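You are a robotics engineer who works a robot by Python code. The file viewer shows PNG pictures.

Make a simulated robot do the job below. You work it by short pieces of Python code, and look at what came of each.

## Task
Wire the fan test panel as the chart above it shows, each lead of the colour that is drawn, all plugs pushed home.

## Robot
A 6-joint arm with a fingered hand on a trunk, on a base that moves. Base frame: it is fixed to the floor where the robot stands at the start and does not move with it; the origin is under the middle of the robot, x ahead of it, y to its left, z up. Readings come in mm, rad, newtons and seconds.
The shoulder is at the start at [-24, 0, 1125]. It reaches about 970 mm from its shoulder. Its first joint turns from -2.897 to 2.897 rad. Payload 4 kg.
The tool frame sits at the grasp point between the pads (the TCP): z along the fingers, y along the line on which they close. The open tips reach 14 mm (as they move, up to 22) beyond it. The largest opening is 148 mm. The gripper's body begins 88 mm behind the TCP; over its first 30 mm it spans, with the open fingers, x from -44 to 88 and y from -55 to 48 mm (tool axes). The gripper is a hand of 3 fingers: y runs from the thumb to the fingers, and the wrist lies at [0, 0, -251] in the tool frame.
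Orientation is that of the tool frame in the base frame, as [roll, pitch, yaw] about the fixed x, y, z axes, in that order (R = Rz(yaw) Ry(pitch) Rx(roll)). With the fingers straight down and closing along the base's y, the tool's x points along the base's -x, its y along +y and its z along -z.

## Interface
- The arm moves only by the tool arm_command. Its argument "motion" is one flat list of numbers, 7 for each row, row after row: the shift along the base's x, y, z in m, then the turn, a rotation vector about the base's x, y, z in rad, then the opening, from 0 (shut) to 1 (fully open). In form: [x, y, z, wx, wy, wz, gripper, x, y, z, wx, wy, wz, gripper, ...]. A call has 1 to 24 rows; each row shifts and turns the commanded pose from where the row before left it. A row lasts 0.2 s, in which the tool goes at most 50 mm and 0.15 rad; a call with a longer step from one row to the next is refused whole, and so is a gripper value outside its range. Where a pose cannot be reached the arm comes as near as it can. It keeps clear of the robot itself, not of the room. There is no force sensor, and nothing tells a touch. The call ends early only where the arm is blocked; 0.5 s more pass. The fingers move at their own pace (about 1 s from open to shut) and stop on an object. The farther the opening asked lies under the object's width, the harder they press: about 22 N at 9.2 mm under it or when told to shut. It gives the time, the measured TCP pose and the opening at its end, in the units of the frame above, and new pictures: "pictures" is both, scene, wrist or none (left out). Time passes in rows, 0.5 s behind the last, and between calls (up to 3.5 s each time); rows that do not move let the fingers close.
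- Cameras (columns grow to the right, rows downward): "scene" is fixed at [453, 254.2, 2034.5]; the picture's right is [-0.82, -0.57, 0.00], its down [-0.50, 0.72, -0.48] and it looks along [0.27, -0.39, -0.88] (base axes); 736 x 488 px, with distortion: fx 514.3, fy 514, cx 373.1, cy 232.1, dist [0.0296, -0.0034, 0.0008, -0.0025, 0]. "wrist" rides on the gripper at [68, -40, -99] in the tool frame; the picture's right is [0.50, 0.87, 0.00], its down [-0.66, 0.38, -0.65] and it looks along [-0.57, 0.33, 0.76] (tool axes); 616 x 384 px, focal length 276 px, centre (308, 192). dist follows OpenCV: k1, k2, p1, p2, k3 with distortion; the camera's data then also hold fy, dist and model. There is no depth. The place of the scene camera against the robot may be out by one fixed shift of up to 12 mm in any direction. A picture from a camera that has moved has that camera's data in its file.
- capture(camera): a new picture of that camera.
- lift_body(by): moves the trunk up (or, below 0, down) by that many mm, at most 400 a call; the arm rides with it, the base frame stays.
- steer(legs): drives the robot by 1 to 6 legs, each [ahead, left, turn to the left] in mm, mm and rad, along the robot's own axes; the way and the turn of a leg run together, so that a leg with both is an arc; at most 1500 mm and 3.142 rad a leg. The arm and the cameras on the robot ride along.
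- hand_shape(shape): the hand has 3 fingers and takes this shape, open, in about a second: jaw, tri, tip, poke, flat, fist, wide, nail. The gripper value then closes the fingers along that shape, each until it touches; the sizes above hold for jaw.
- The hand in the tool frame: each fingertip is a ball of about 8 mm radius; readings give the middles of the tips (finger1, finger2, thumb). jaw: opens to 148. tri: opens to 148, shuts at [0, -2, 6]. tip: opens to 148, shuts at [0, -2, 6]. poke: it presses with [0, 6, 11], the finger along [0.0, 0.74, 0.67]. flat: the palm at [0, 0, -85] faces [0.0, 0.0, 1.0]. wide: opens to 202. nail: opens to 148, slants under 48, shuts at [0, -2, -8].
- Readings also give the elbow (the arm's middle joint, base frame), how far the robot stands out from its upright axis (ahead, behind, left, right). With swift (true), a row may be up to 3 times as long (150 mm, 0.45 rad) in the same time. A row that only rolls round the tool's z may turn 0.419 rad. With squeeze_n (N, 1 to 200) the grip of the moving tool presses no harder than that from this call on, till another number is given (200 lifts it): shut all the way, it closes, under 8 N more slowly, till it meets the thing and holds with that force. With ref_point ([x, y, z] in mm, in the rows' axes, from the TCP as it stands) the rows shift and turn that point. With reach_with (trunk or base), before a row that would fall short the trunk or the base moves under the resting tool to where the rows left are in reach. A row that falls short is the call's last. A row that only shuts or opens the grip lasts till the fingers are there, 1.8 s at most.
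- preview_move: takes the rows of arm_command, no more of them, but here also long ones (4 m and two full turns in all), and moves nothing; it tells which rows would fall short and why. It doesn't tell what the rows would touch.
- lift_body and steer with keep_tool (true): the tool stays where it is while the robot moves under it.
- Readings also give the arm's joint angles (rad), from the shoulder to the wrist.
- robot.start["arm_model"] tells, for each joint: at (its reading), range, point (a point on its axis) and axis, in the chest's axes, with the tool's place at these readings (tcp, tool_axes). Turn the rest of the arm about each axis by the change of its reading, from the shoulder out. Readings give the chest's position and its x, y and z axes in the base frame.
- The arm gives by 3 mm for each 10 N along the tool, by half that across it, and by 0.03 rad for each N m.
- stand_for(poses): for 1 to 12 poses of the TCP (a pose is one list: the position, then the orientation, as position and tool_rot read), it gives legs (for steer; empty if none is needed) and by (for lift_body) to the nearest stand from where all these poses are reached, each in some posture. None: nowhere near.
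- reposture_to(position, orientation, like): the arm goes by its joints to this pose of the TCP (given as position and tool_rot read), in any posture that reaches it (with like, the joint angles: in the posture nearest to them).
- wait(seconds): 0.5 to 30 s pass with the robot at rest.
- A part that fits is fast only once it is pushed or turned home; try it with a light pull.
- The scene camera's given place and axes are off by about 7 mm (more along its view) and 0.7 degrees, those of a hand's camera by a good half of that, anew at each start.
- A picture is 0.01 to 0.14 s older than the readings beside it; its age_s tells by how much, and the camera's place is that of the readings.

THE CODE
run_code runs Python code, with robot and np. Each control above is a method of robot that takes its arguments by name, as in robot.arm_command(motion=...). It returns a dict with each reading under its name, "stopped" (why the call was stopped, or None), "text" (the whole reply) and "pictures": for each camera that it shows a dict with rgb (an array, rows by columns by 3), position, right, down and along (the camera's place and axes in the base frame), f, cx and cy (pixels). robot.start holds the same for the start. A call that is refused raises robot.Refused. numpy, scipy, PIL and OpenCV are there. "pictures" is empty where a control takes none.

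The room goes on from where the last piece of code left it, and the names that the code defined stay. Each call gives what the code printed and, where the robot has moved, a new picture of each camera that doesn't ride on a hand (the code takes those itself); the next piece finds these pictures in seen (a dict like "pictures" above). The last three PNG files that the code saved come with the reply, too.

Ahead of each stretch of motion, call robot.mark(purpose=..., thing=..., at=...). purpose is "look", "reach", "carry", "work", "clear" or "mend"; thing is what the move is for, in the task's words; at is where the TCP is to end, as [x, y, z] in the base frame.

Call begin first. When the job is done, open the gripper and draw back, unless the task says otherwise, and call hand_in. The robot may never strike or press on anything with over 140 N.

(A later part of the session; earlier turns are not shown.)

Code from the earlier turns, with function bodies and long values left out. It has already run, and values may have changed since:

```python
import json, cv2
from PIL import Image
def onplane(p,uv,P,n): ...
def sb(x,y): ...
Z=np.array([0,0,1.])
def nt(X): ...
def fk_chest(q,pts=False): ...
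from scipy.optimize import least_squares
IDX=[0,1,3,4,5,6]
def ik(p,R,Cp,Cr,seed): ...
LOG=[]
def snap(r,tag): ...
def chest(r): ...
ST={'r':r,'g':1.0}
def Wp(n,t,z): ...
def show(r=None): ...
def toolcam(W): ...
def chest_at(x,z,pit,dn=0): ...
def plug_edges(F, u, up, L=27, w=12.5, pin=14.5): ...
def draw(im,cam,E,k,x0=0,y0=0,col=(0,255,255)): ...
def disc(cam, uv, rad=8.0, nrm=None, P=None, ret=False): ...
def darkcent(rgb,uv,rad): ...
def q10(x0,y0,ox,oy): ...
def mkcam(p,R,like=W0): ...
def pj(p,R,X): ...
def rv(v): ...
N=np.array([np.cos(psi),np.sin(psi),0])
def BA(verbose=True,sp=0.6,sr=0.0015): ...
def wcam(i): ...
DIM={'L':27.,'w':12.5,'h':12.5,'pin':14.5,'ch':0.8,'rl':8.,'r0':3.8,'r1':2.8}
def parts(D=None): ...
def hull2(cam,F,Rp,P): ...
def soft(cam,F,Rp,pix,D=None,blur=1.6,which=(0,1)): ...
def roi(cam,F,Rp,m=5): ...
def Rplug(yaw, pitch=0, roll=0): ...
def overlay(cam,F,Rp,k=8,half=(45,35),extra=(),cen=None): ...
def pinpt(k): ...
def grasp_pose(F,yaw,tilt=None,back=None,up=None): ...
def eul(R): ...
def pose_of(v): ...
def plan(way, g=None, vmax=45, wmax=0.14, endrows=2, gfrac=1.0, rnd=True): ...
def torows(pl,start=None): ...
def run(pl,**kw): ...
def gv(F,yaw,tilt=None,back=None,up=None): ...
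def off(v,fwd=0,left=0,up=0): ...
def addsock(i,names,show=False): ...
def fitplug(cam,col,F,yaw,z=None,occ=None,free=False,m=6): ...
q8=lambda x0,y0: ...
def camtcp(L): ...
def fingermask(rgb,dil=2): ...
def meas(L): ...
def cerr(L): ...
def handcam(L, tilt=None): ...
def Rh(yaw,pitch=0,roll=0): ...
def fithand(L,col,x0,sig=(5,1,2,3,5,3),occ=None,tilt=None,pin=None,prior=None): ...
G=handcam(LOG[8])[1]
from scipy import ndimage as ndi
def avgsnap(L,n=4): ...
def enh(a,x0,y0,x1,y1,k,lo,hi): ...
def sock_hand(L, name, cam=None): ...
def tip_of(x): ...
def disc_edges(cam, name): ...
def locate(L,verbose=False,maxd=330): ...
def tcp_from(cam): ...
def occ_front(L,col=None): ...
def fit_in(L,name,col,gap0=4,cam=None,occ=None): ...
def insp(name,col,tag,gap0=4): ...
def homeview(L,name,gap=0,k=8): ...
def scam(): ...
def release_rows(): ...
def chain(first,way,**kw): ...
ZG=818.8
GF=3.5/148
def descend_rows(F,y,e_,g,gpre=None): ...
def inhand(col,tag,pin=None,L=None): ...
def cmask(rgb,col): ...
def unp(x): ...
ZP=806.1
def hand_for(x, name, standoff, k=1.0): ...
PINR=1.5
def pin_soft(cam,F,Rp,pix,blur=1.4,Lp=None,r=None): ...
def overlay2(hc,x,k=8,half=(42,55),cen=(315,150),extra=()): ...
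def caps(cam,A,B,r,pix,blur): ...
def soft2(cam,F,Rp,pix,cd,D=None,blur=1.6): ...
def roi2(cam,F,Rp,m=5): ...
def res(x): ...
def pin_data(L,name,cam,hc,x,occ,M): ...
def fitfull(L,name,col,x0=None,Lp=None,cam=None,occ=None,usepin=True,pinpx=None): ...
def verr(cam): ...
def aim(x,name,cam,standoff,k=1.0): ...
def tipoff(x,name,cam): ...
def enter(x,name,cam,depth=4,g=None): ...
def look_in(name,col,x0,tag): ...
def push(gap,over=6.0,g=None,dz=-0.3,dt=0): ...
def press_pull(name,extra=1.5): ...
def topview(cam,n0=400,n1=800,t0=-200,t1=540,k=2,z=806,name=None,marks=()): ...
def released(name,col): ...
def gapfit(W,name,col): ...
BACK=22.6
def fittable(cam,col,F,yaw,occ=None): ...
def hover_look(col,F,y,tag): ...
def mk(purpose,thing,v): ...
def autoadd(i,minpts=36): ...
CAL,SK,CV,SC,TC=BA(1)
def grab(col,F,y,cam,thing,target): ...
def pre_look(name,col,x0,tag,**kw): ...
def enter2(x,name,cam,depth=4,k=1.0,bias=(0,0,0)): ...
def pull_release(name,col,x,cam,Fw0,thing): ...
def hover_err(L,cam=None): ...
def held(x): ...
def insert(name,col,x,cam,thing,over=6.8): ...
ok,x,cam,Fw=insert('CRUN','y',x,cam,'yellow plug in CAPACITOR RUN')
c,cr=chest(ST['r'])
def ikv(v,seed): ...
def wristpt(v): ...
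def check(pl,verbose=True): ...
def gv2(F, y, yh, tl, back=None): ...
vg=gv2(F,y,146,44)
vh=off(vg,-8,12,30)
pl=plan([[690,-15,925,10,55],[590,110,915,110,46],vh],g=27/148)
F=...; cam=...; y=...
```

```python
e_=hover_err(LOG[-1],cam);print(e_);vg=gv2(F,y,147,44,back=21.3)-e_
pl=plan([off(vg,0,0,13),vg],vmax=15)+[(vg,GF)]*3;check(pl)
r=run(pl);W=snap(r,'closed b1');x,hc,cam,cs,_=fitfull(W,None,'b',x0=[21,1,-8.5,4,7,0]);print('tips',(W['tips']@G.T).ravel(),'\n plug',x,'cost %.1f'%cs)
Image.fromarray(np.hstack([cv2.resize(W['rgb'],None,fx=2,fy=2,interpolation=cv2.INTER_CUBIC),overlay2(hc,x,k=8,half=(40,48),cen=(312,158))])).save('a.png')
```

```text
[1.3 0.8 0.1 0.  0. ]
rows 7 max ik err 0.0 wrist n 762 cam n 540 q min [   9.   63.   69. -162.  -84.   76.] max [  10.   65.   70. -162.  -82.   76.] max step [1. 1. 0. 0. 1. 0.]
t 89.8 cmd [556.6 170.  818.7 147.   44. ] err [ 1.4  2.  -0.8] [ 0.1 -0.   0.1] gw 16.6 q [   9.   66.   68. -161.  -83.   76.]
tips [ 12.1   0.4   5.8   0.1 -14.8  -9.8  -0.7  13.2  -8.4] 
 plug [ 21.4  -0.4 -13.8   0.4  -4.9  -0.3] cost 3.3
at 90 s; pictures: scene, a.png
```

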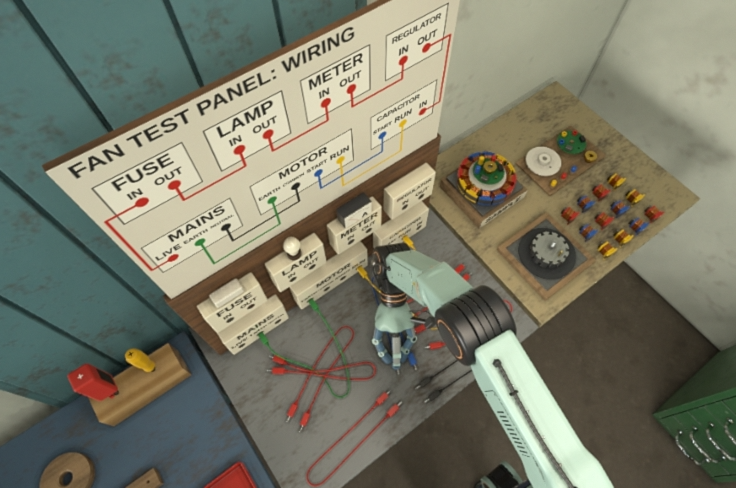

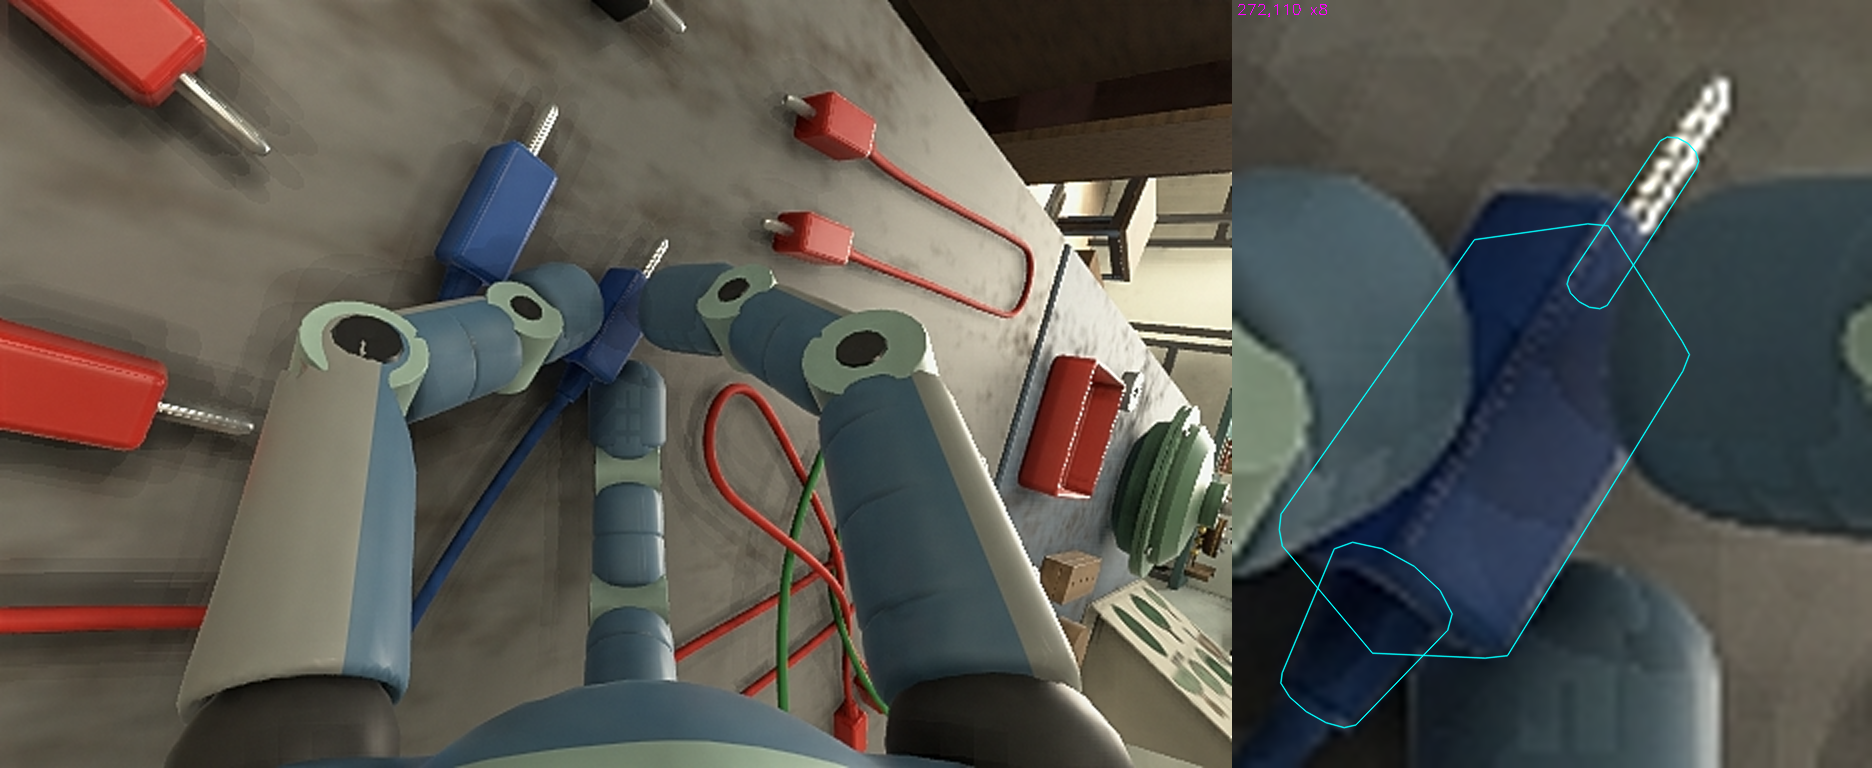

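```python
def _fm(rgb):
    a=cv2.GaussianBlur(rgb,(0,0),0.7).astype(np.float32);R,G_,B=a[...,0],a[...,1],a[...,2];S=(R+G_+B)/3+5
    m=(((B-R)/S>0.02)&((G_-R)>0.43*(B-R))&((B-G_)/S>-0.12)).astype(np.uint8)
    return cv2.morphologyEx(m,cv2.MORPH_OPEN,np.ones((4,4),np.uint8))
def fingermask(rgb,dil=2): return cv2.dilate(_fm(rgb),cv2.getStructuringElement(cv2.MORPH_ELLIPSE,(2*dil+1,2*dil+1)))
def occ_front(L,col=None):
    m=_fm(L['rgb']);c1=pj(*TC,L['tips'][0]);yy,xx=np.mgrid[:384,:616];ct=pj(*TC,L['tips'][2])
    near1=np.hypot(xx-c1[0],yy-c1[1])<23
    f2=(xx>286)&(xx<340)&(yy>165)&~near1&(np.hypot(xx-ct[0],yy-ct[1])>26)&~((xx>c1[0])&(yy<c1[1]+23))
    m[f2]=0
    return cv2.dilate(m,cv2.getStructuringElement(cv2.MORPH_ELLIPSE,(5,5)))
_cm=cmask
def cmask(rgb,col):
    if col!='b': return _cm(rgb,col)
    a=rgb.astype(np.float32);R,G_,B=a[...,0],a[...,1],a[...,2];S=(R+G_+B)/3+8
    v=B-1.45*G_+0.5*R;b=(v/S>0.3)&(B>R*1.3);inner=ndi.binary_erosion(b)
    if not inner.any(): return b.astype(np.float32)
    d,idx=ndi.distance_transform_edt(~inner,return_indices=True);amp=v[idx[0],idx[1]]
    m=np.clip((v/amp-0.1)/0.8,0,1);m[d>4.5]=0;m[inner]=1;return m
x,hc,cam,cs,_=fitfull(W,None,'b',x0=[22,1,-9,4,7,0]);print(x,cs)
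dbg=np.hstack([overlay2(hc,x,k=6,half=(40,48),cen=(312,158)),cv2.resize(np.dstack([cmask(W['rgb'],'b')*255,occ_front(W)*120,occ_front(W)*120]).astype(np.uint8)[110:206,272:352],None,fx=6,fy=6,interpolation=cv2.INTER_NEAREST)]);Image.fromarray(dbg).save('b.png')
def pinch_fixed(v0,yaw,tl,dz=0):
    f=lambda tl:(-7.75*np.cos(np.radians(tl))+6*np.sin(np.radians(tl)),-7.75*np.sin(np.radians(tl))-6*np.cos(np.radians(tl)))
    P_=off(v0,f(v0[4])[0],0,f(v0[4])[1]);v=np.r_[P_[:3],yaw,tl];return off(v,-f(tl)[0],0,-f(tl)[1]+dz)
v0=ST['cmd'].copy();pl=[(pinch_fixed(v0,yw,tl,dz),GF) for yw,tl,dz in[(142,45.5,0.5),(136,48,1),(130,51,1.5),(125,53,3),(121,54,7),(117,54,14),(113,54,25)]];check(pl)
robot.mark(purpose='carry',thing='blue lead, first plug to MOTOR START',at=[float(a) for a in SK['MSTART']-N*24+Z*12])
r=run(pl);W=snap(r,'lift b1');x,hc,cam,cs,_=fitfull(W,None,'b',x0=[22,0,-13,1,-5,0]);print('tips',(W['tips']@G.T).ravel(),'\n plug',x,'cost %.1f'%cs)
Image.fromarray(np.hstack([cv2.resize(W['rgb'],None,fx=2,fy=2,interpolation=cv2.INTER_CUBIC),overlay2(hc,x,k=8,half=(40,48),cen=(312,158))])).save('a.png')
```

```text
[ 21.7   2.9 -10.4   8.8   4.6  -0.1] 14.601848018514264
rows 7 max ik err 0.0 wrist n 757 cam n 533 q min [  10.   61.   69. -159.  -84.   78.] max [  19.   67.   81. -139.  -78.   84.] max step [2. 2. 4. 4. 2. 2.]
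t 91.7 cmd [557.9 169.  843.8 113.   54. ] err [ 1.4  0.6 -0.5] [-0.2  0.1 -0. ] gw 15.5 q [  19.   61.   81. -139.  -78.   84.]
tips [  1.4   0.2   2.3   0.4 -11.   -7.3  -0.8  11.7  -6.6] 
 plug [ 20.8   1.4 -13.4   4.   -4.8 -18.8] cost 12.7
at 92 s; pictures: scene, b.png, a.png
```

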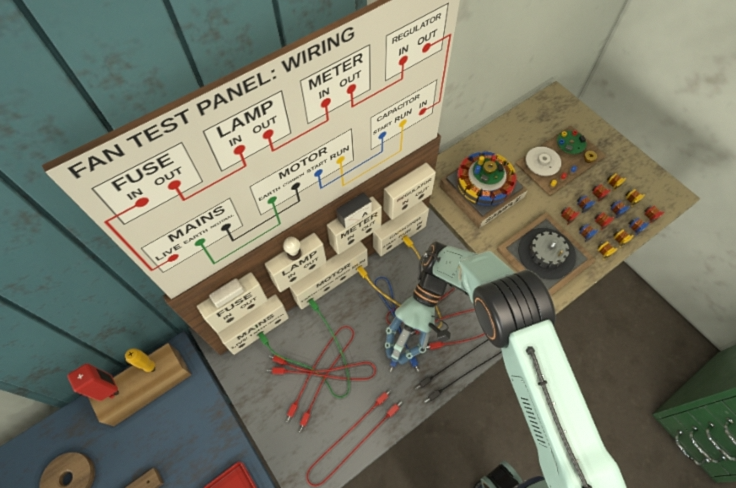

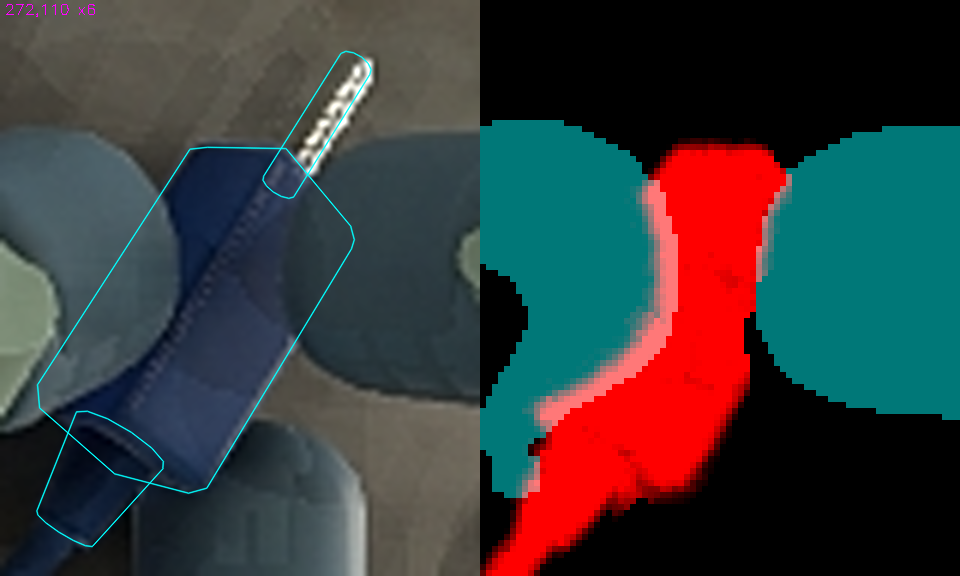

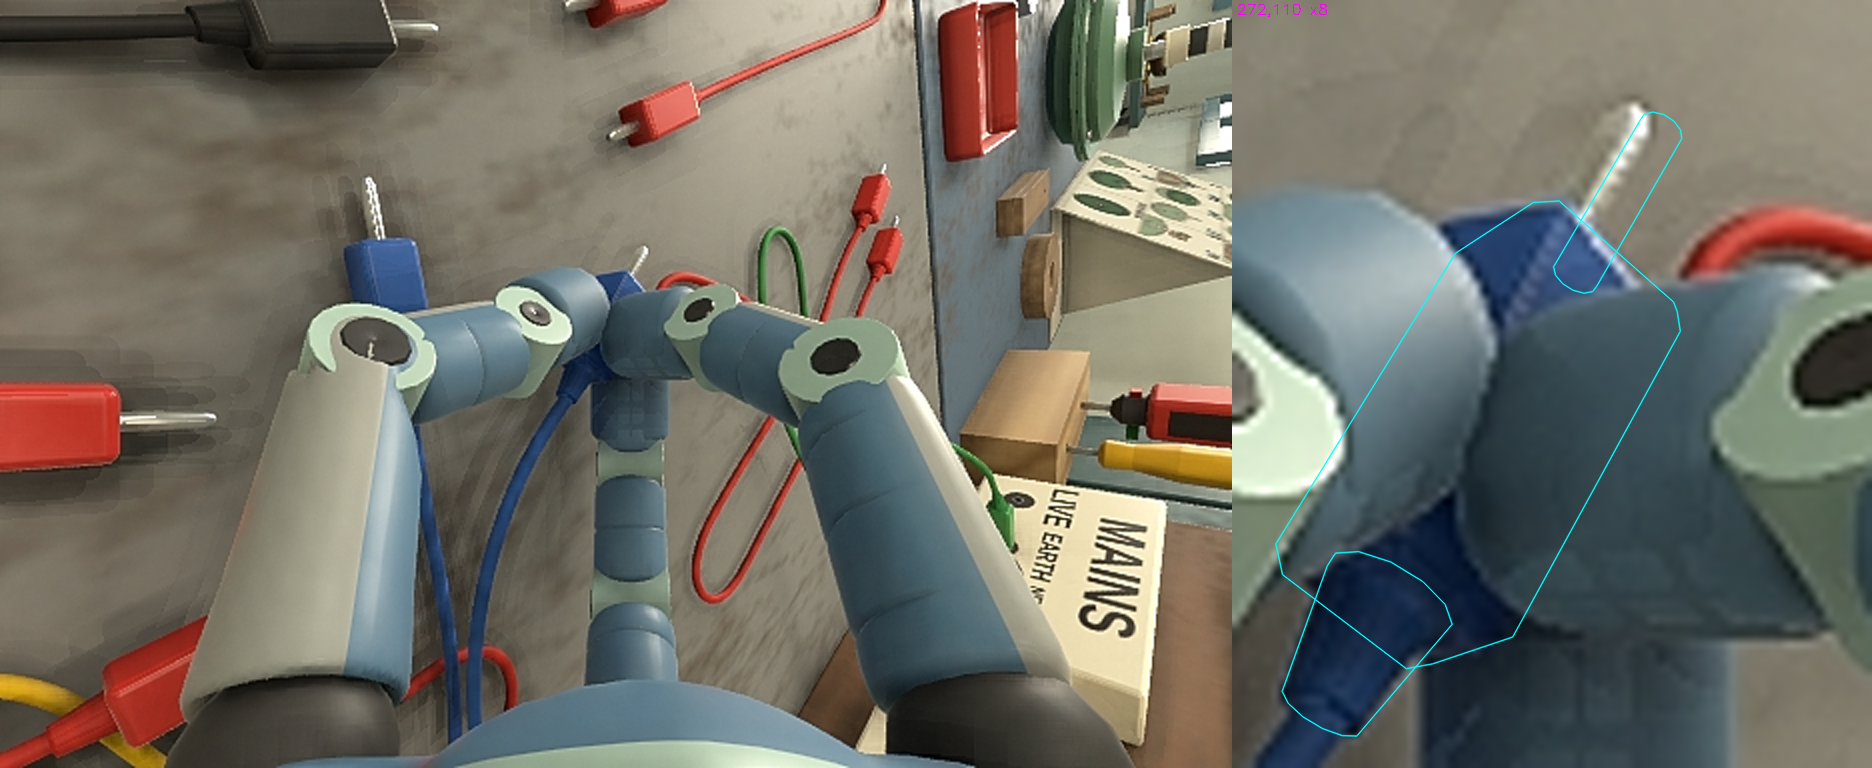

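```python
YY,XX=np.mgrid[:384,:616];ALLPIX=np.c_[XX.ravel(),YY.ravel()].astype(float)
def geo_fingers(L):
    tc_=mkcam(*TC);tc_['R']=TC[1];m=np.zeros(384*616)
    for j,rad,dr,dz in[(0,np.array([.866,.5,0]),17,-12),(2,np.array([0,-1.,0]),12,-17)]:
        A=L['tips'][j]+(rad*dr+Z*dz)*0.1;m=np.maximum(m,caps(tc_,A,A+rad*dr+Z*dz,9.3,ALLPIX,1))
    return (m.reshape(384,616)>0.5).astype(np.uint8)
def occ_front(L,col=None):
    m=_fm(L['rgb']);c1=pj(*TC,L['tips'][0]);yy,xx=YY,XX;ct=pj(*TC,L['tips'][2])
    near1=np.hypot(xx-c1[0],yy-c1[1])<23
    f2=(xx>286)&(xx<340)&(yy>165)&~near1&(np.hypot(xx-ct[0],yy-ct[1])>26)&~((xx>c1[0])&(yy<c1[1]+23))
    m[f2]=0;m|=geo_fingers(L)
    return cv2.dilate(m,cv2.getStructuringElement(cv2.MORPH_ELLIPSE,(5,5)))
def fitfull(L,name,col,x0=None,Lp=None,cam=None,occ=None,usepin=True,pinpx=None,M=None):
    cam=cam or locate(L);hc,_=handcam(L);M=cmask(L['rgb'],col) if M is None else M;occ=occ_front(L) if occ is None else occ;tp=L['tips']@G.T
    x=np.r_[[22,0,-12,1,-3,0.] if x0 is None else x0[:6],0.];ym=0.5*tp[1:,1].mean()
    pd=pin_data(L,name,cam,hc,x[:6],occ,M) if usepin and name else None
    for it in range(3):
        pix=roi2(hc,x[:3],Rh(*x[3:6]),6 if it<2 else 4);pix=pix[occ[pix[:,1],pix[:,0]]==0];bl=[4,2.2,1.6][it];mm=M[pix[:,1],pix[:,0]]
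        def f(x):
            R=Rh(*x[3:6]);pc=x[:3]-R[:,0]*(x[0]-0.3)/R[0,0]
            o=[soft2(hc,x[:3],R,pix,x[6],blur=bl)-mm]
            if pd is not None: o.append(1.3*(pin_soft(hc,x[:3],R,pd[0],blur=bl*0.9,Lp=Lp)-pd[1]))
            o=np.concatenate(o);o=np.sign(o)*0.5*np.sqrt(2*(np.sqrt(1+(o/0.5)**2)-1))
            pr=[(pc[1]-ym+0.1)/0.35,(pc[2]+11.2)/0.9,(x[3]-1)/2.5,(x[4]+5)/12,x[5]/2,x[6]]
            return np.r_[o,pr,[] if pinpx is None else 2.0*(pj(hc['position'],hc['R'],x[:3]+R[:,0]*(DIM['pin']-PINR))-pinpx)]
        o=least_squares(f,x+1e-3,max_nfev=30);x=o.x
    return x[:6],hc,cam,o.cost,pd is not None
for i,L in enumerate(LOG):
    if L['tag'] in('pre EARTH 2','pre MEARTH 3','pre MRUN','pre CRUN'):
        nm=L['tag'].split()[1];print(L['tag'],fitfull(L,nm,'g' if 'EARTH' in nm else 'y',x0=[22,0,-14,1,-6,0])[0])
x,hc,cam,cs,_=fitfull(W,None,'b',x0=[22,0,-14,3,-7,0]);print(x,cs)
x,hc,cam,cs,_=fitfull(W,None,'b',x0=[22,0,-14,3,-7,0],pinpx=np.array([321.6,124.8]));print(x,cs)
dbg=np.hstack([overlay2(hc,x,k=7,half=(40,48),cen=(312,158)),cv2.resize(np.dstack([cmask(W['rgb'],'b')*255,occ_front(W)*120,occ_front(W)*120]).astype(np.uint8)[110:206,272:352],None,fx=7,fy=7,interpolation=cv2.INTER_NEAREST)]);Image.fromarray(dbg).save('b.png')
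```

```text
pre EARTH 2 [ 20.9   0.1 -11.    1.    0.1   0.2]
pre MEARTH 3 [ 24.    0.3 -13.9   2.   -5.9  -0. ]
pre MRUN [ 19.9  -0.3 -15.3  -0.  -12.8  -0.1]
pre CRUN [ 22.8  -0.1 -15.1  -0.3  -7.7  -0.5]
[ 20.8   2.1 -14.4   5.   -6.5  -0.1] 6.269525658841249
[ 20.6   2.7 -13.8   6.8  -4.6   0.2] 7.328970841384546
at 92 s; pictures: b.png
```

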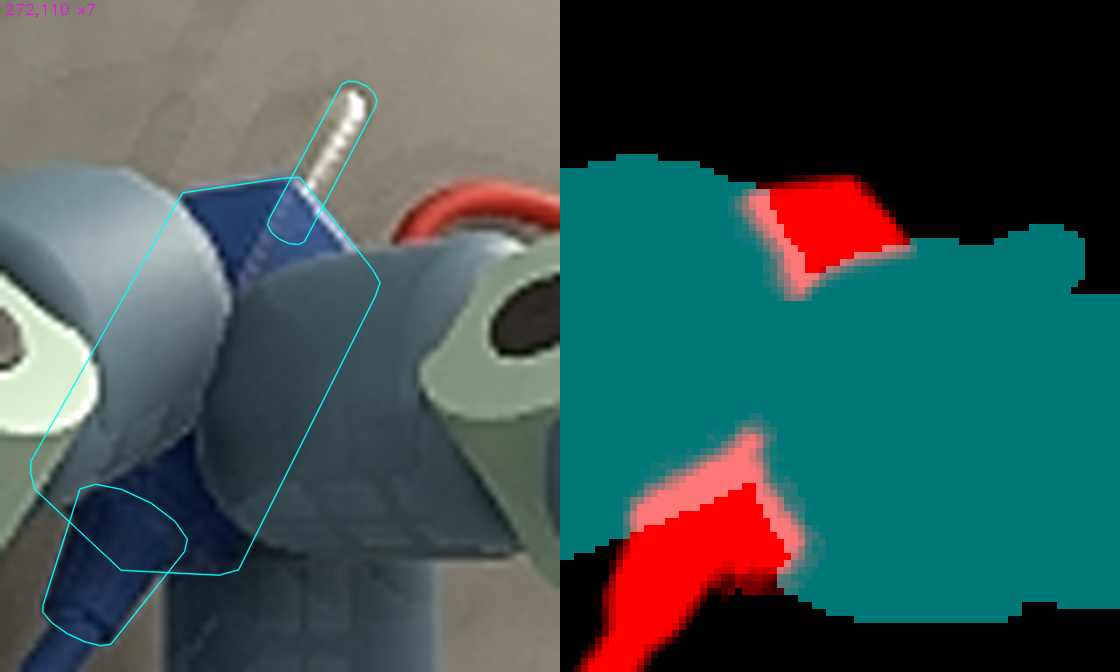

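```python
x=np.array([20.7,2.4,-14.1,5.8,-5.5,0]);vp=hand_for(x,'MSTART',12)-[0,0,0.5,0,0];print(vp)
pl=plan([[580,180,885,75,55],[665,178,888,5,57],vp],vmax=30)
if check(pl): r=run(pl);W,x,cam,to,an=pre_look('MSTART','b',x,'pre MSTART')
```

```text
[735.5 162.9 879.9  -5.8  57.5]
rows 17 max ik err 0.0 wrist n 689 cam n 687 q min [  -2.   43.   84. -136.  -76.   57.] max [ 23.  60. 127.  12. -45.  84.] max step [ 4.  3.  6. 12.  4.  3.]
t 95.6 cmd [735.5 162.9 879.9  -5.8  57.5] err [-0.1  1.3 -2.8] [ 0.1 -0.3  0. ] gw 15.6 q [ -2.  48. 113.  11. -45.  57.]
tips [  3.5   1.6   1.6  -0.9 -11.7  -7.1  -1.3  10.6  -6.6] 
 plug [ 20.5   1.2 -16.2   3.9  -9.9   0. ] cost 6.5 pin used True {'MCOM': 48, 'MSTART': 48} 
 tip rel socket [-11.3  -1.3  -5.9] angles [-1.8 -4.1]
at 96 s; pictures: scene, a.png
```

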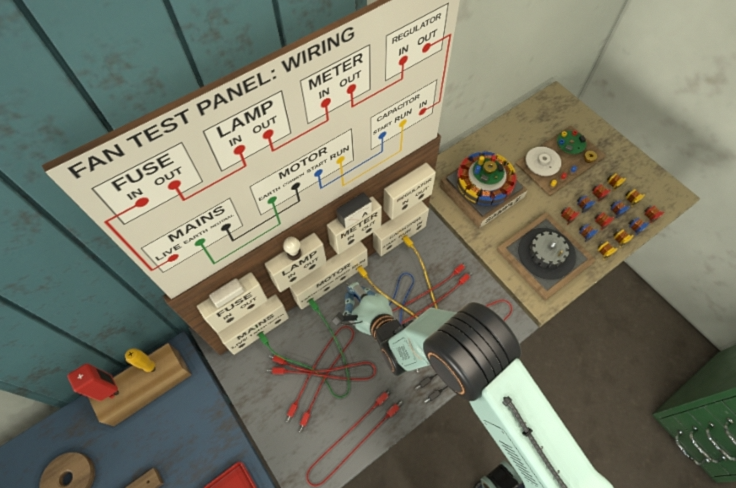

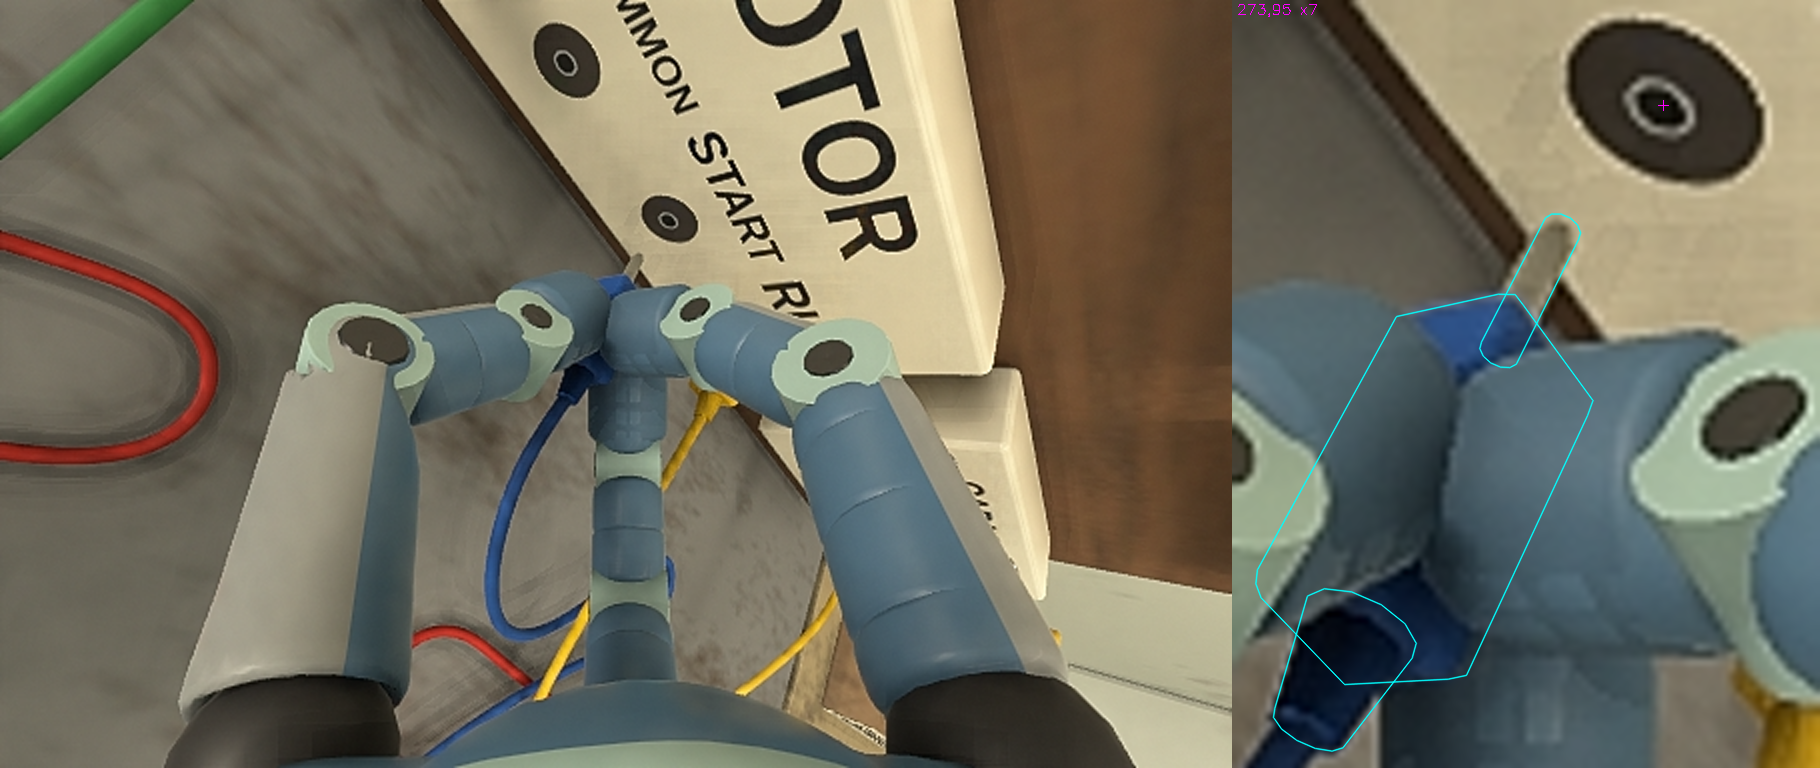

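```python
def look_home(name,col,tag):
    W=snap(ST['r'],tag);cam=locate(W);occ=occ_front(W);M=cmask(W['rgb'],col);x=np.array([0.5,0,0,0,0.])
    def P_(x): R=Rplug(*x[1:4]);return SK[name]+N*3-R[:,0]*(3+x[0]),R
    for it,bl in enumerate([6,3,1.6]):
        pix=roi2(cam,*P_(x),[9,6,4][it]);pix=pix[occ[pix[:,1],pix[:,0]]==0];mm=M[pix[:,1],pix[:,0]]
        o=least_squares(lambda x:np.r_[soft2(cam,*P_(x),pix,x[4],blur=bl)-mm,x[1:]*[.6,.6,.3,1]],x+1e-3,loss='soft_l1',f_scale=.4,max_nfev=25);x=o.x
    p=nt(tcp_from(cam)[0]);print(tag,'tips',(W['tips']@G.T).ravel(),'gap %.1f'%x[0],'angles',x[1:4],'defl',p-ST['cmd'][:3],'tcp-socket',p-nt(SK[name]))
    return cam,x[0],overlay(cam,SK[name],Rplug(0),k=7,half=(42,55),cen=(312,155))
def pull_release(name,col,cam,gap0,thing):
    g=ST['g'];p=nt(tcp_from(cam)[0]);vn=ST['cmd'].copy();vn[0]=p[0];vn[2]=ST['neutral'][2]
    mk('work','light pull on '+thing,vn)
    r=run([(vn,g),(vn+[-2.5,0,0.5,0,0],g)]);cam,gap,b=look_home(name,col,'pull '+name)
    if gap>max(gap0,0)+0.9:
        print('MOVED on pull');Image.fromarray(b).save('a.png');return False
    mk('clear',thing,ST['cmd']+[-13,0,14,0,0]);run(release_rows())
    Image.fromarray(np.hstack([b[:700],released(name,col)])).save('a.png');topview(scam(),name='b.png');return True
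def insert(name,col,x,cam,thing,over=7.0,auto=True):
    mk('work','push '+thing,np.r_[nt(SK[name])+[-22,0,11]])
    enter2(x,name,cam,depth=4.3);W,x,cam,Fw,im1=look_in(name,col,x,'in '+name)
    if not(auto and -11.9<Fw[0]<-7 and abs(Fw[1])<1.6 and abs(Fw[2])<2.2):
        print('ENTRY TO CHECK');Image.fromarray(im1).save('a.png');return False,x,cam,Fw
    return finish(name,col,-Fw[0],thing,over,im1),x,cam,Fw
def finish(name,col,gap,thing,over=7.0,im1=None,**kw):
    push(gap,over=over,dz=-0.24,**kw);cam,gap,im2=look_home(name,col,'push '+name);ST['cam']=cam;ST['gap']=gap
    Image.fromarray(im2 if im1 is None else np.hstack([im1[:,:588],im2])).save('c.png')
    if gap>0.9: print('NOT HOME');return False
    return pull_release(name,col,cam,gap,thing)
vp=aim(x,'MSTART',cam,9.5);print(vp);r=run(plan([vp],vmax=6,wmax=0.06));W,x,cam,to,an=pre_look('MSTART','b',x,'pre MSTART 2')
```

```text
[736.3 163.1 883.   -3.9  61.9]
t 96.7 cmd [736.3 163.1 883.   -3.9  61.9] err [-1.4  0.6 -2.1] [-0.   0.3 -0.4] gw 14.8 q [ -1.  50. 114.   8. -51.  58.]
tips [  0.8   0.6   0.4   0.5 -12.5  -7.6  -0.5  10.2  -6.9] 
 plug [ 20.5   0.6 -16.8   3.2 -10.9   0.2] cost 8.9 pin used True {'MCOM': 48, 'MSTART': 48, 'CSTART': 21} 
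 tip rel socket [-9.6 -0.9  0.3] angles [-1.  -1.3]
at 97 s; pictures: scene, a.png
```

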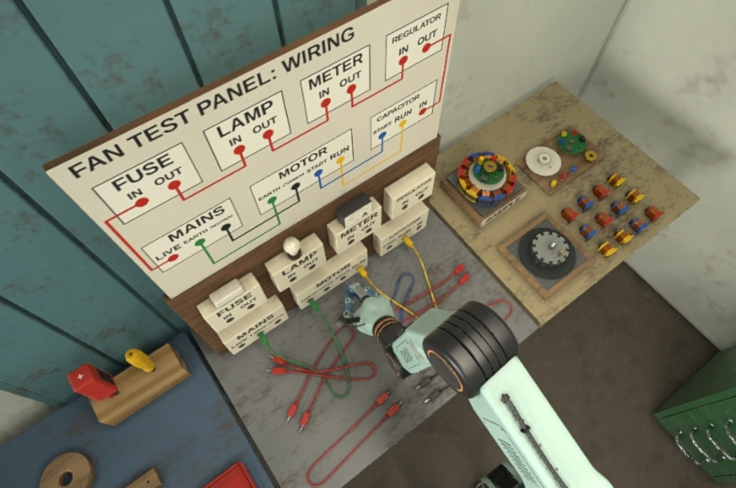

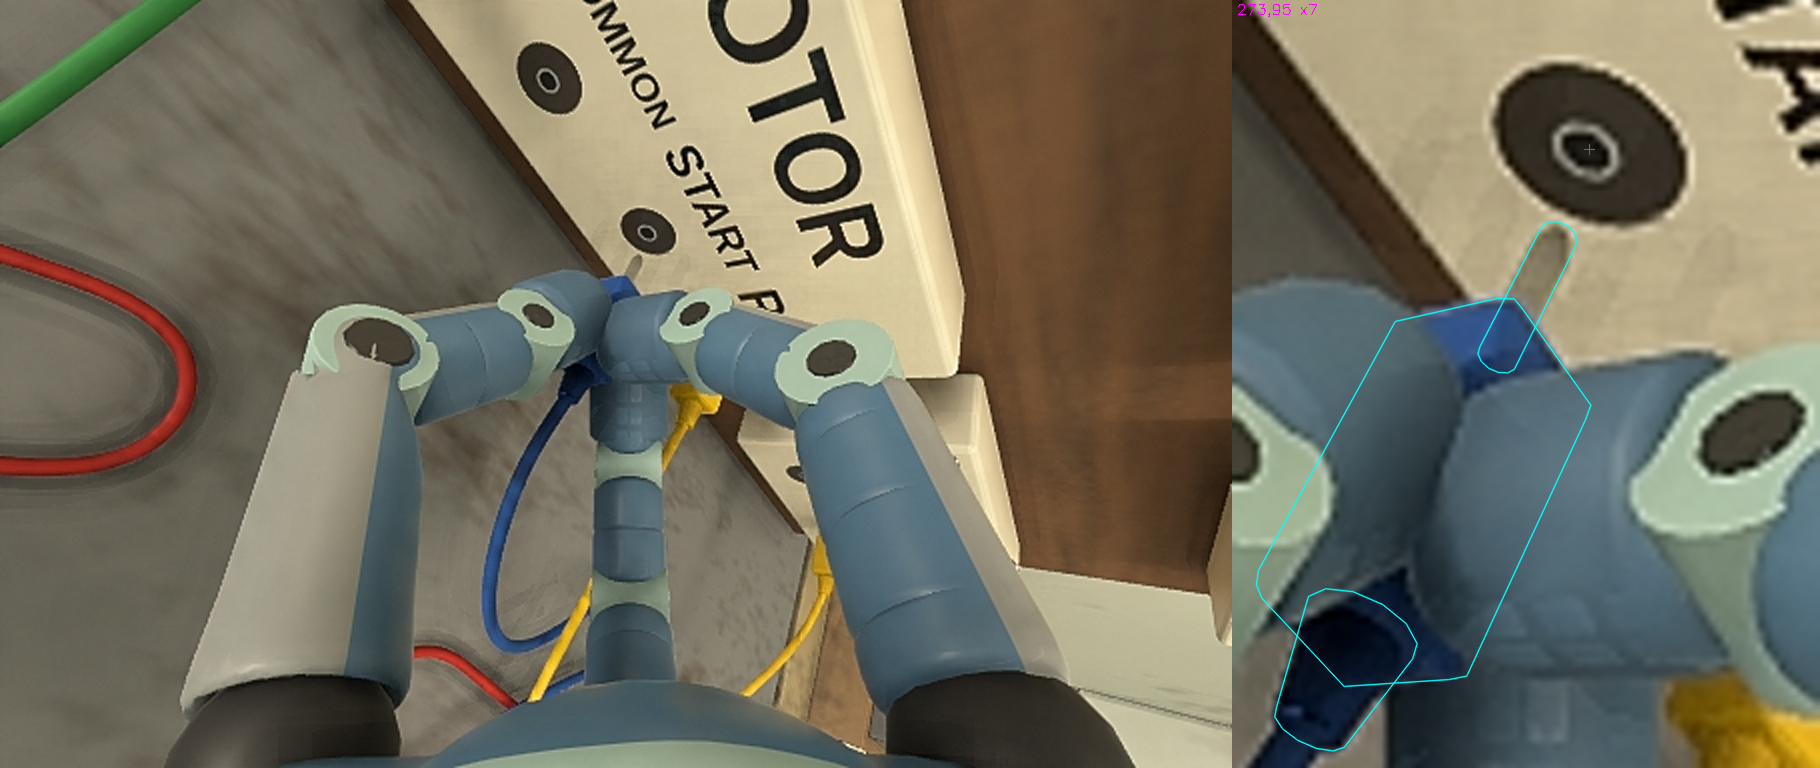

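```python
ok,x,cam,Fw=insert('MSTART','b',x,cam,'blue plug in MOTOR START');print(ok)
```

```text
t 98.2 cmd [749.9 163.5 882.1  -3.2  62.9] err [-0.7  0.8 -0.8] [-0.1  0.1 -0.1] gw 16.1 q [ -1.  51. 112.   7. -51.  58.]
tips [  0.8   1.9   0.8   0.  -12.6  -6.8  -0.9   9.7  -6.4] 
 plug [ 19.6  -0.3 -17.6   0.9 -14.6  -0.1] front rel socket [-11.   -0.2   0.5] angles [-2.2 -3.9] defl [0.3 0.9 0.4] cost 4.5
t 100.1 cmd [767.9 163.5 880.4  -3.2  62.9] err [-7.2  1.5  0.8] [0.  0.3 0.1] gw 16.8 q [ -1.  52. 109.   7. -49.  58.]
push MSTART tips [  0.8   1.9   0.8  -0.8 -11.6  -7.   -0.9   9.7  -6.4] gap -0.5 angles [-0.4  0.7  0.3] defl [-5.5  0.5  0.2] tcp-socket [-21.2   1.   12.2]
t 101.0 cmd [759.9 163.5 882.6  -3.2  62.9] err [ 1.7  0.7 -1.6] [-0.1  0.2  0.1] gw 16.3 q [ -1.  51. 110.   7. -50.  58.]
pull MSTART tips [  0.8   1.9   0.8  -0.8 -11.6  -7.   -0.9   9.7  -6.4] gap -0.6 angles [ 0.1 -0.4 -0.2] defl [ 1.4  0.4 -1.2] tcp-socket [-22.3   0.9  13. ]
t 102.1 cmd [746.9 163.5 896.6  -3.2  62.9] err [0.3 1.5 0.5] [-0.1  0.1  0.1] gw 23.9 q [ -1.  48. 113.   7. -50.  58.]
MSTART gap,yaw,roll [-9.65, -0.4, -21.72]
True
at 102 s; pictures: scene, c.png, a.png, b.png
```

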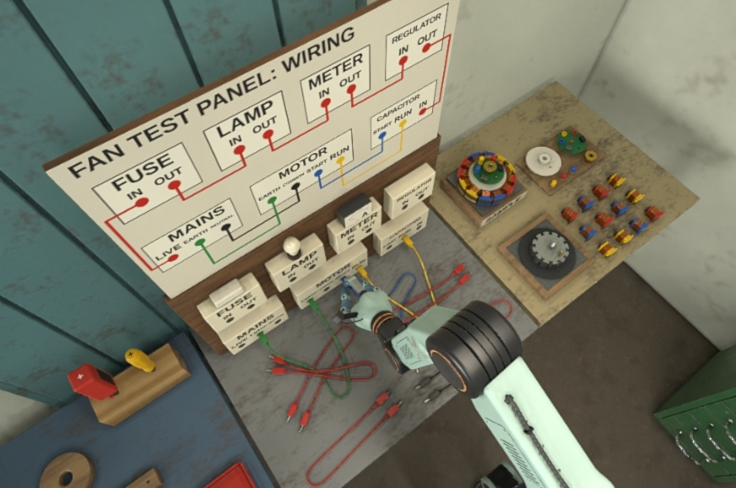

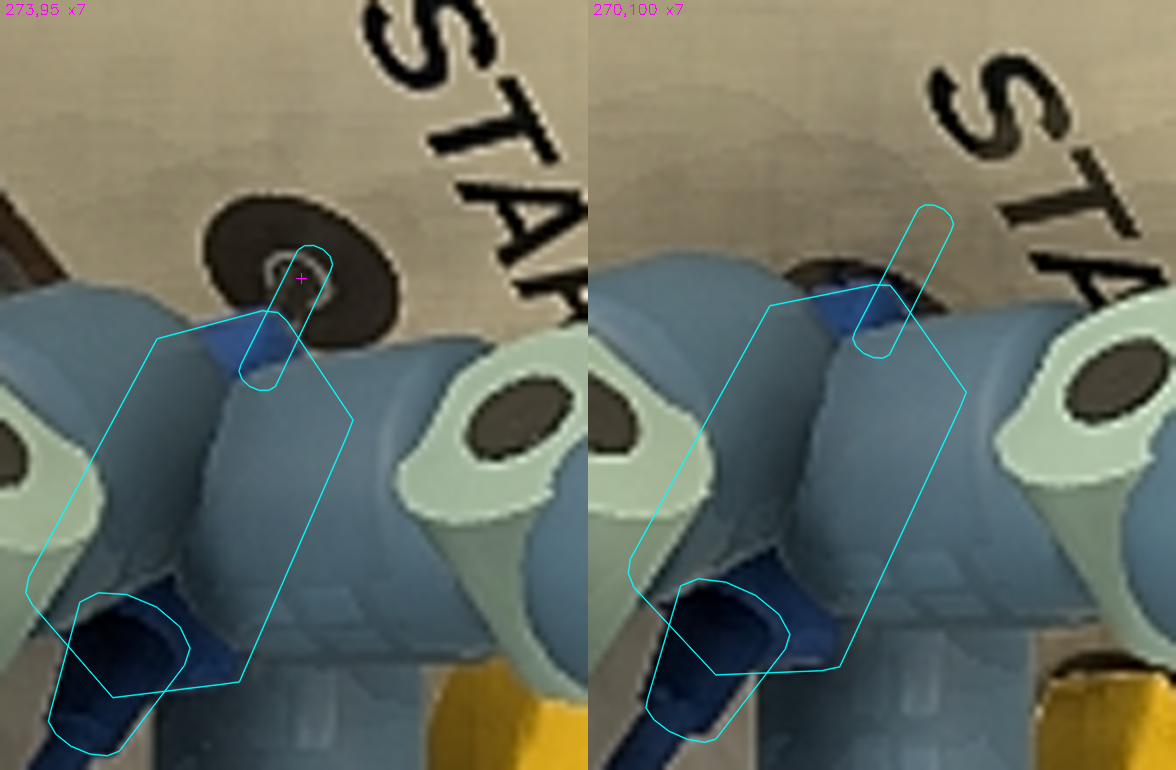

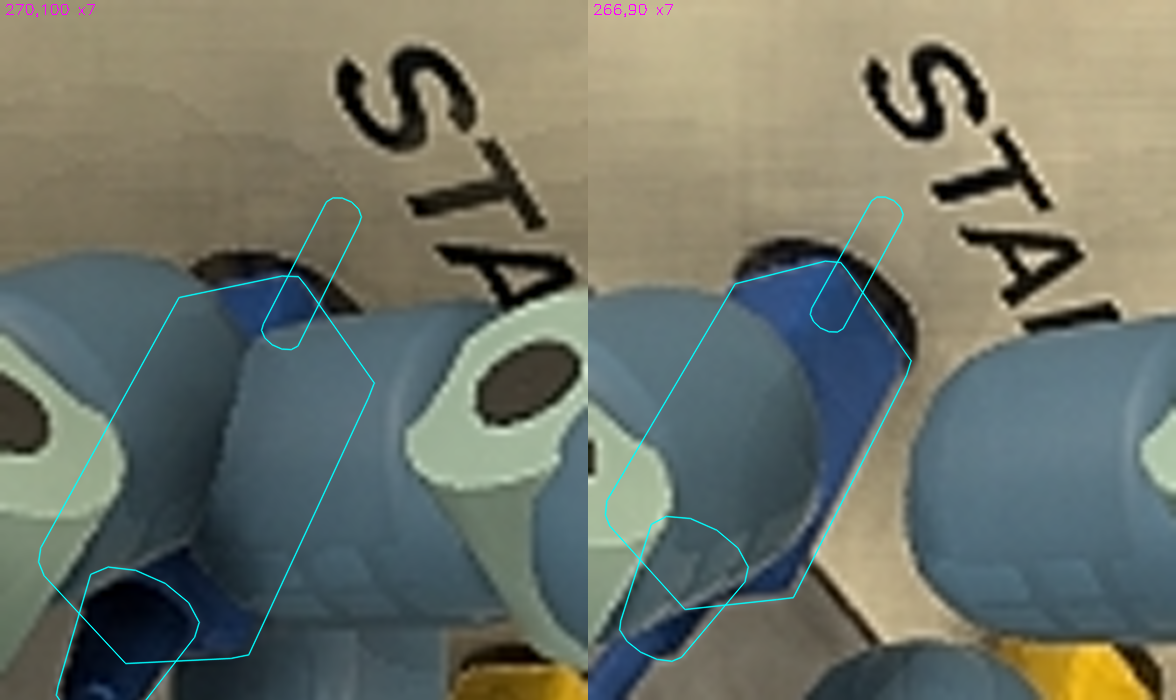

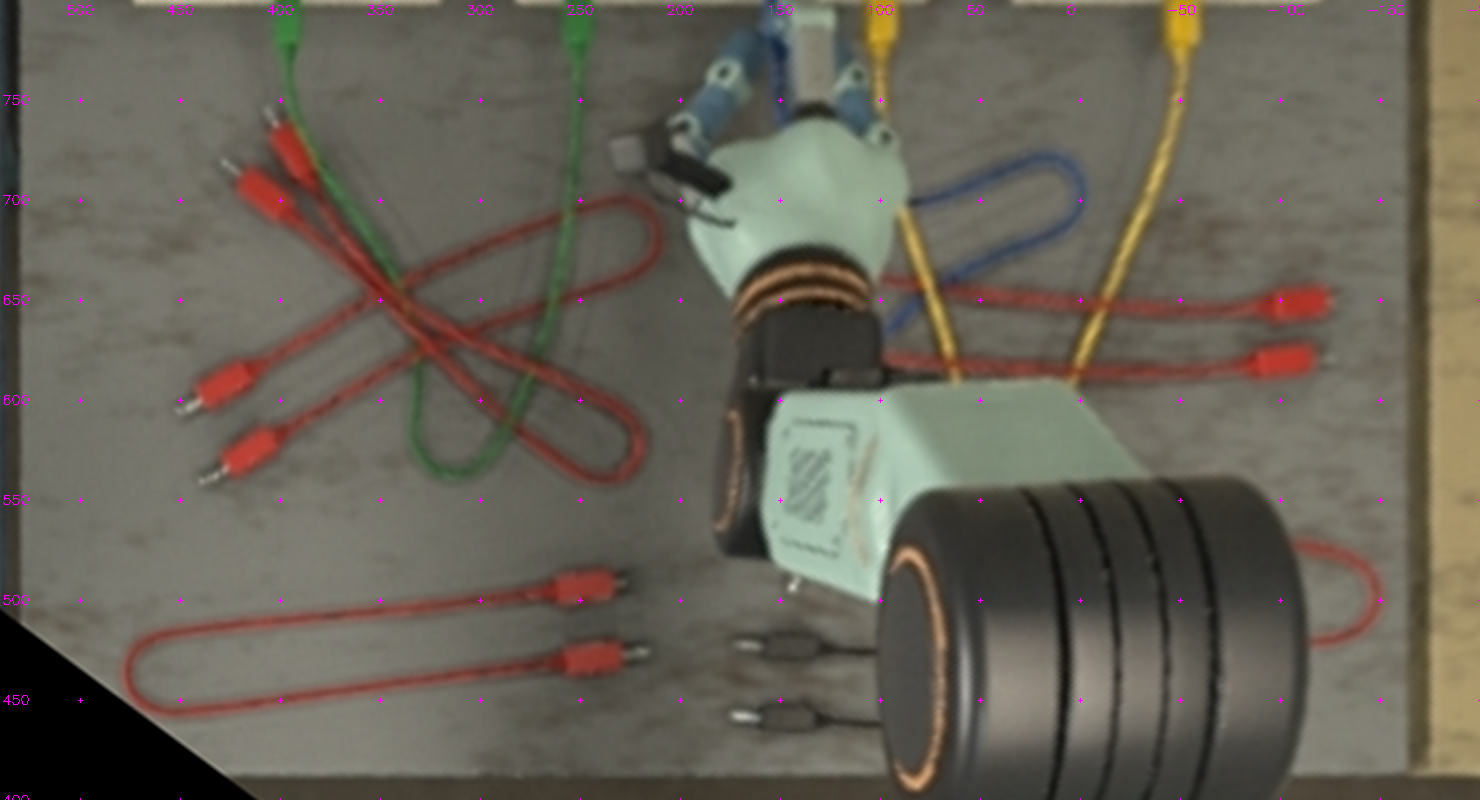

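```python
F=Wp(521,138,ZP);y=155;vg=gv2(F,y,143,50);vh=off(vg,-8,12,30)
pl=plan([[695,160,925,5,58],[575,135,915,105,51],vh],g=27/148)
if check(pl):
    mk('reach','blue lead, second plug',vg);r=run(pl);cam,F,y=hover_look('b',F,y,'hover b2')
```

```text
rows 20 max ik err 0.0 wrist n 754 cam n 661 q min [   1.   40.   67. -162.  -90.   60.] max [ 25.  65. 123.   0. -48.  91.] max step [ 4.  3.  4. 14.  4.  4.]
t 106.4 cmd [540.3 114.3 848.8 143.   50. ] err [-0.1  1.5 -2.1] [ 0.2  0.2 -0.2] gw 26.3 q [  16.   65.   67. -162.  -90.   74.]
plug [516.7 141.5 806.1] 167.1 rms 0.071
at 106 s; pictures: scene, a.png
```

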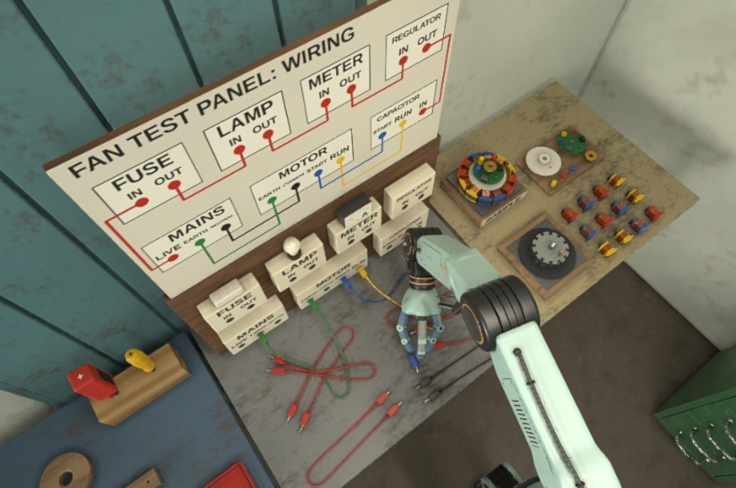

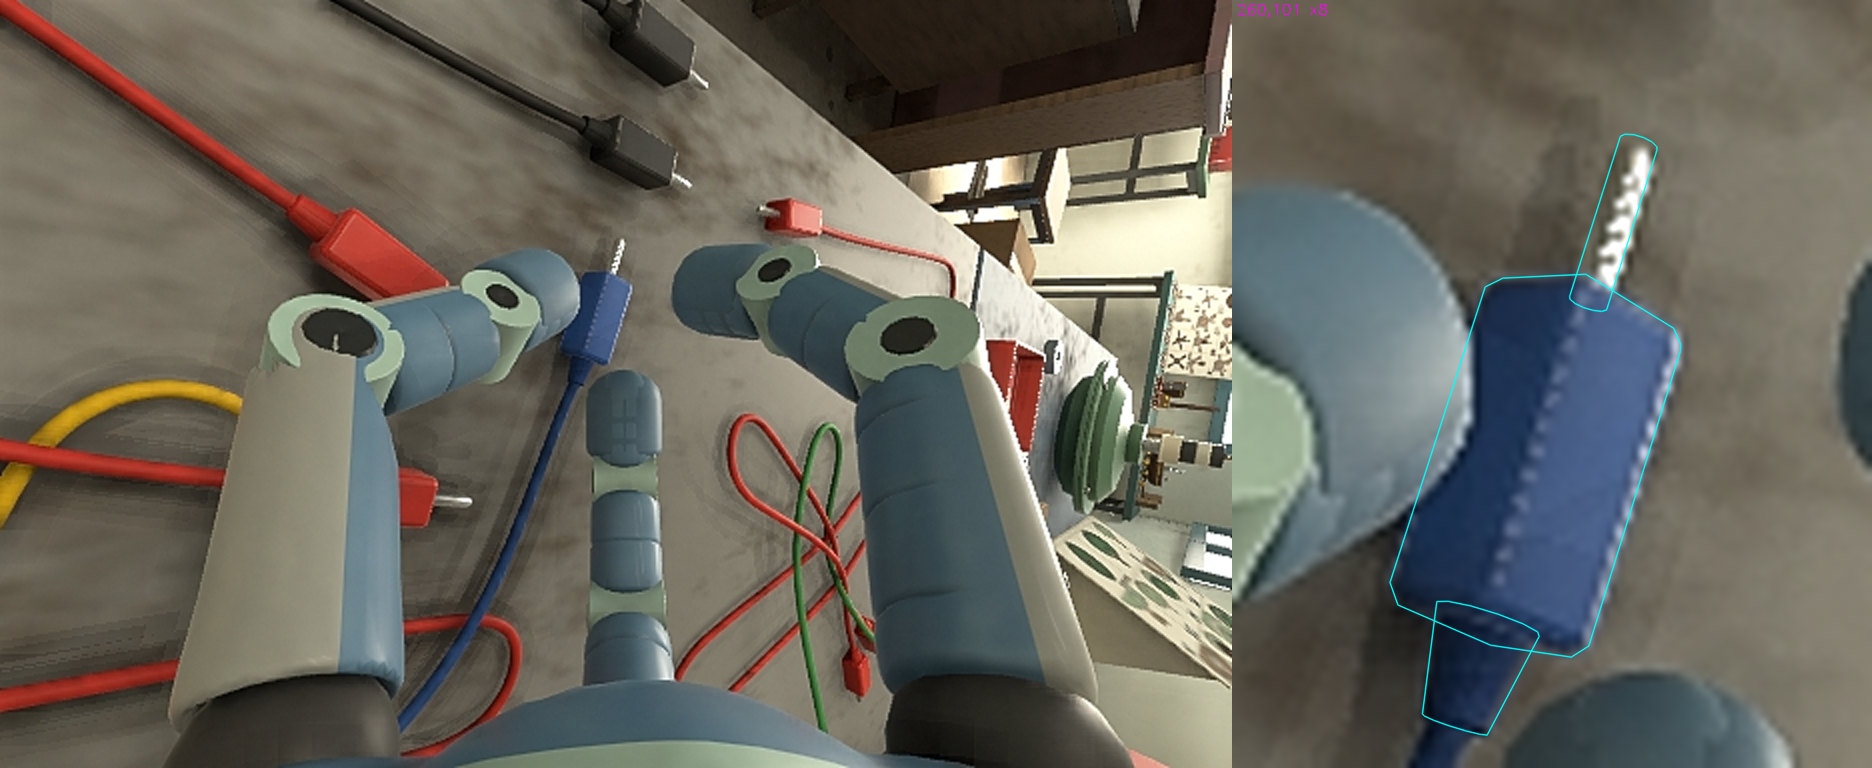

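```python
e_=hover_err(LOG[-1],cam);u=Rplug(y)[:,0];lf=Rplug(y)[:,1]
th=F+u*9.5+lf*(1.6+8+3.5);v1=off(np.r_[nt(th)[:2],823.3,143,52],1.9,-18.4)-e_
dr=-Rplug(y-10)[:,1];v2=v1+np.r_[nt(dr*17.5)[:2],0,0,0]
Fn=F-u*33+Rplug(145)[:,0]*33;v3=off(gv(Fn,143),-2,3,17);print(v1,v2,v3)
g=ST['g'];pl=plan([off(v1,0,0,12),v1],vmax=16)+[(v1+(v2-v1)*a,g) for a in(.3,.6,.85,1)]+[(off(v2,-3,2,8),g),((v2+v3)/2+[0,0,8,0,0],g),(v3,g)]
if check(pl):
    mk('work','swing the second blue plug round into reach',v2);r=run(pl);cam,F,y=hover_look('b',Fn,145,'hover b2 turned')
```

```text
[513.9 146.6 824.  143.   52. ] [520.7 162.8 824.  143.   52. ] [539.7 135.9 835.1 143.   52. ]
rows 12 max ik err 0.0 wrist n 758 cam n 526 q min [  12.   64.   66. -161.  -91.   73.] max [  16.   67.   74. -158.  -85.   75.] max step [1. 2. 4. 1. 2. 0.]
t 109.3 cmd [539.7 135.9 835.1 143.   52. ] err [-0.8  1.6  0.7] [-0.1  0.1  0.3] gw 26.3 q [  14.   67.   66. -160.  -91.   75.]
plug [520.7 143.2 806.1] 178.7 rms 0.277
at 109 s; pictures: scene, a.png
```

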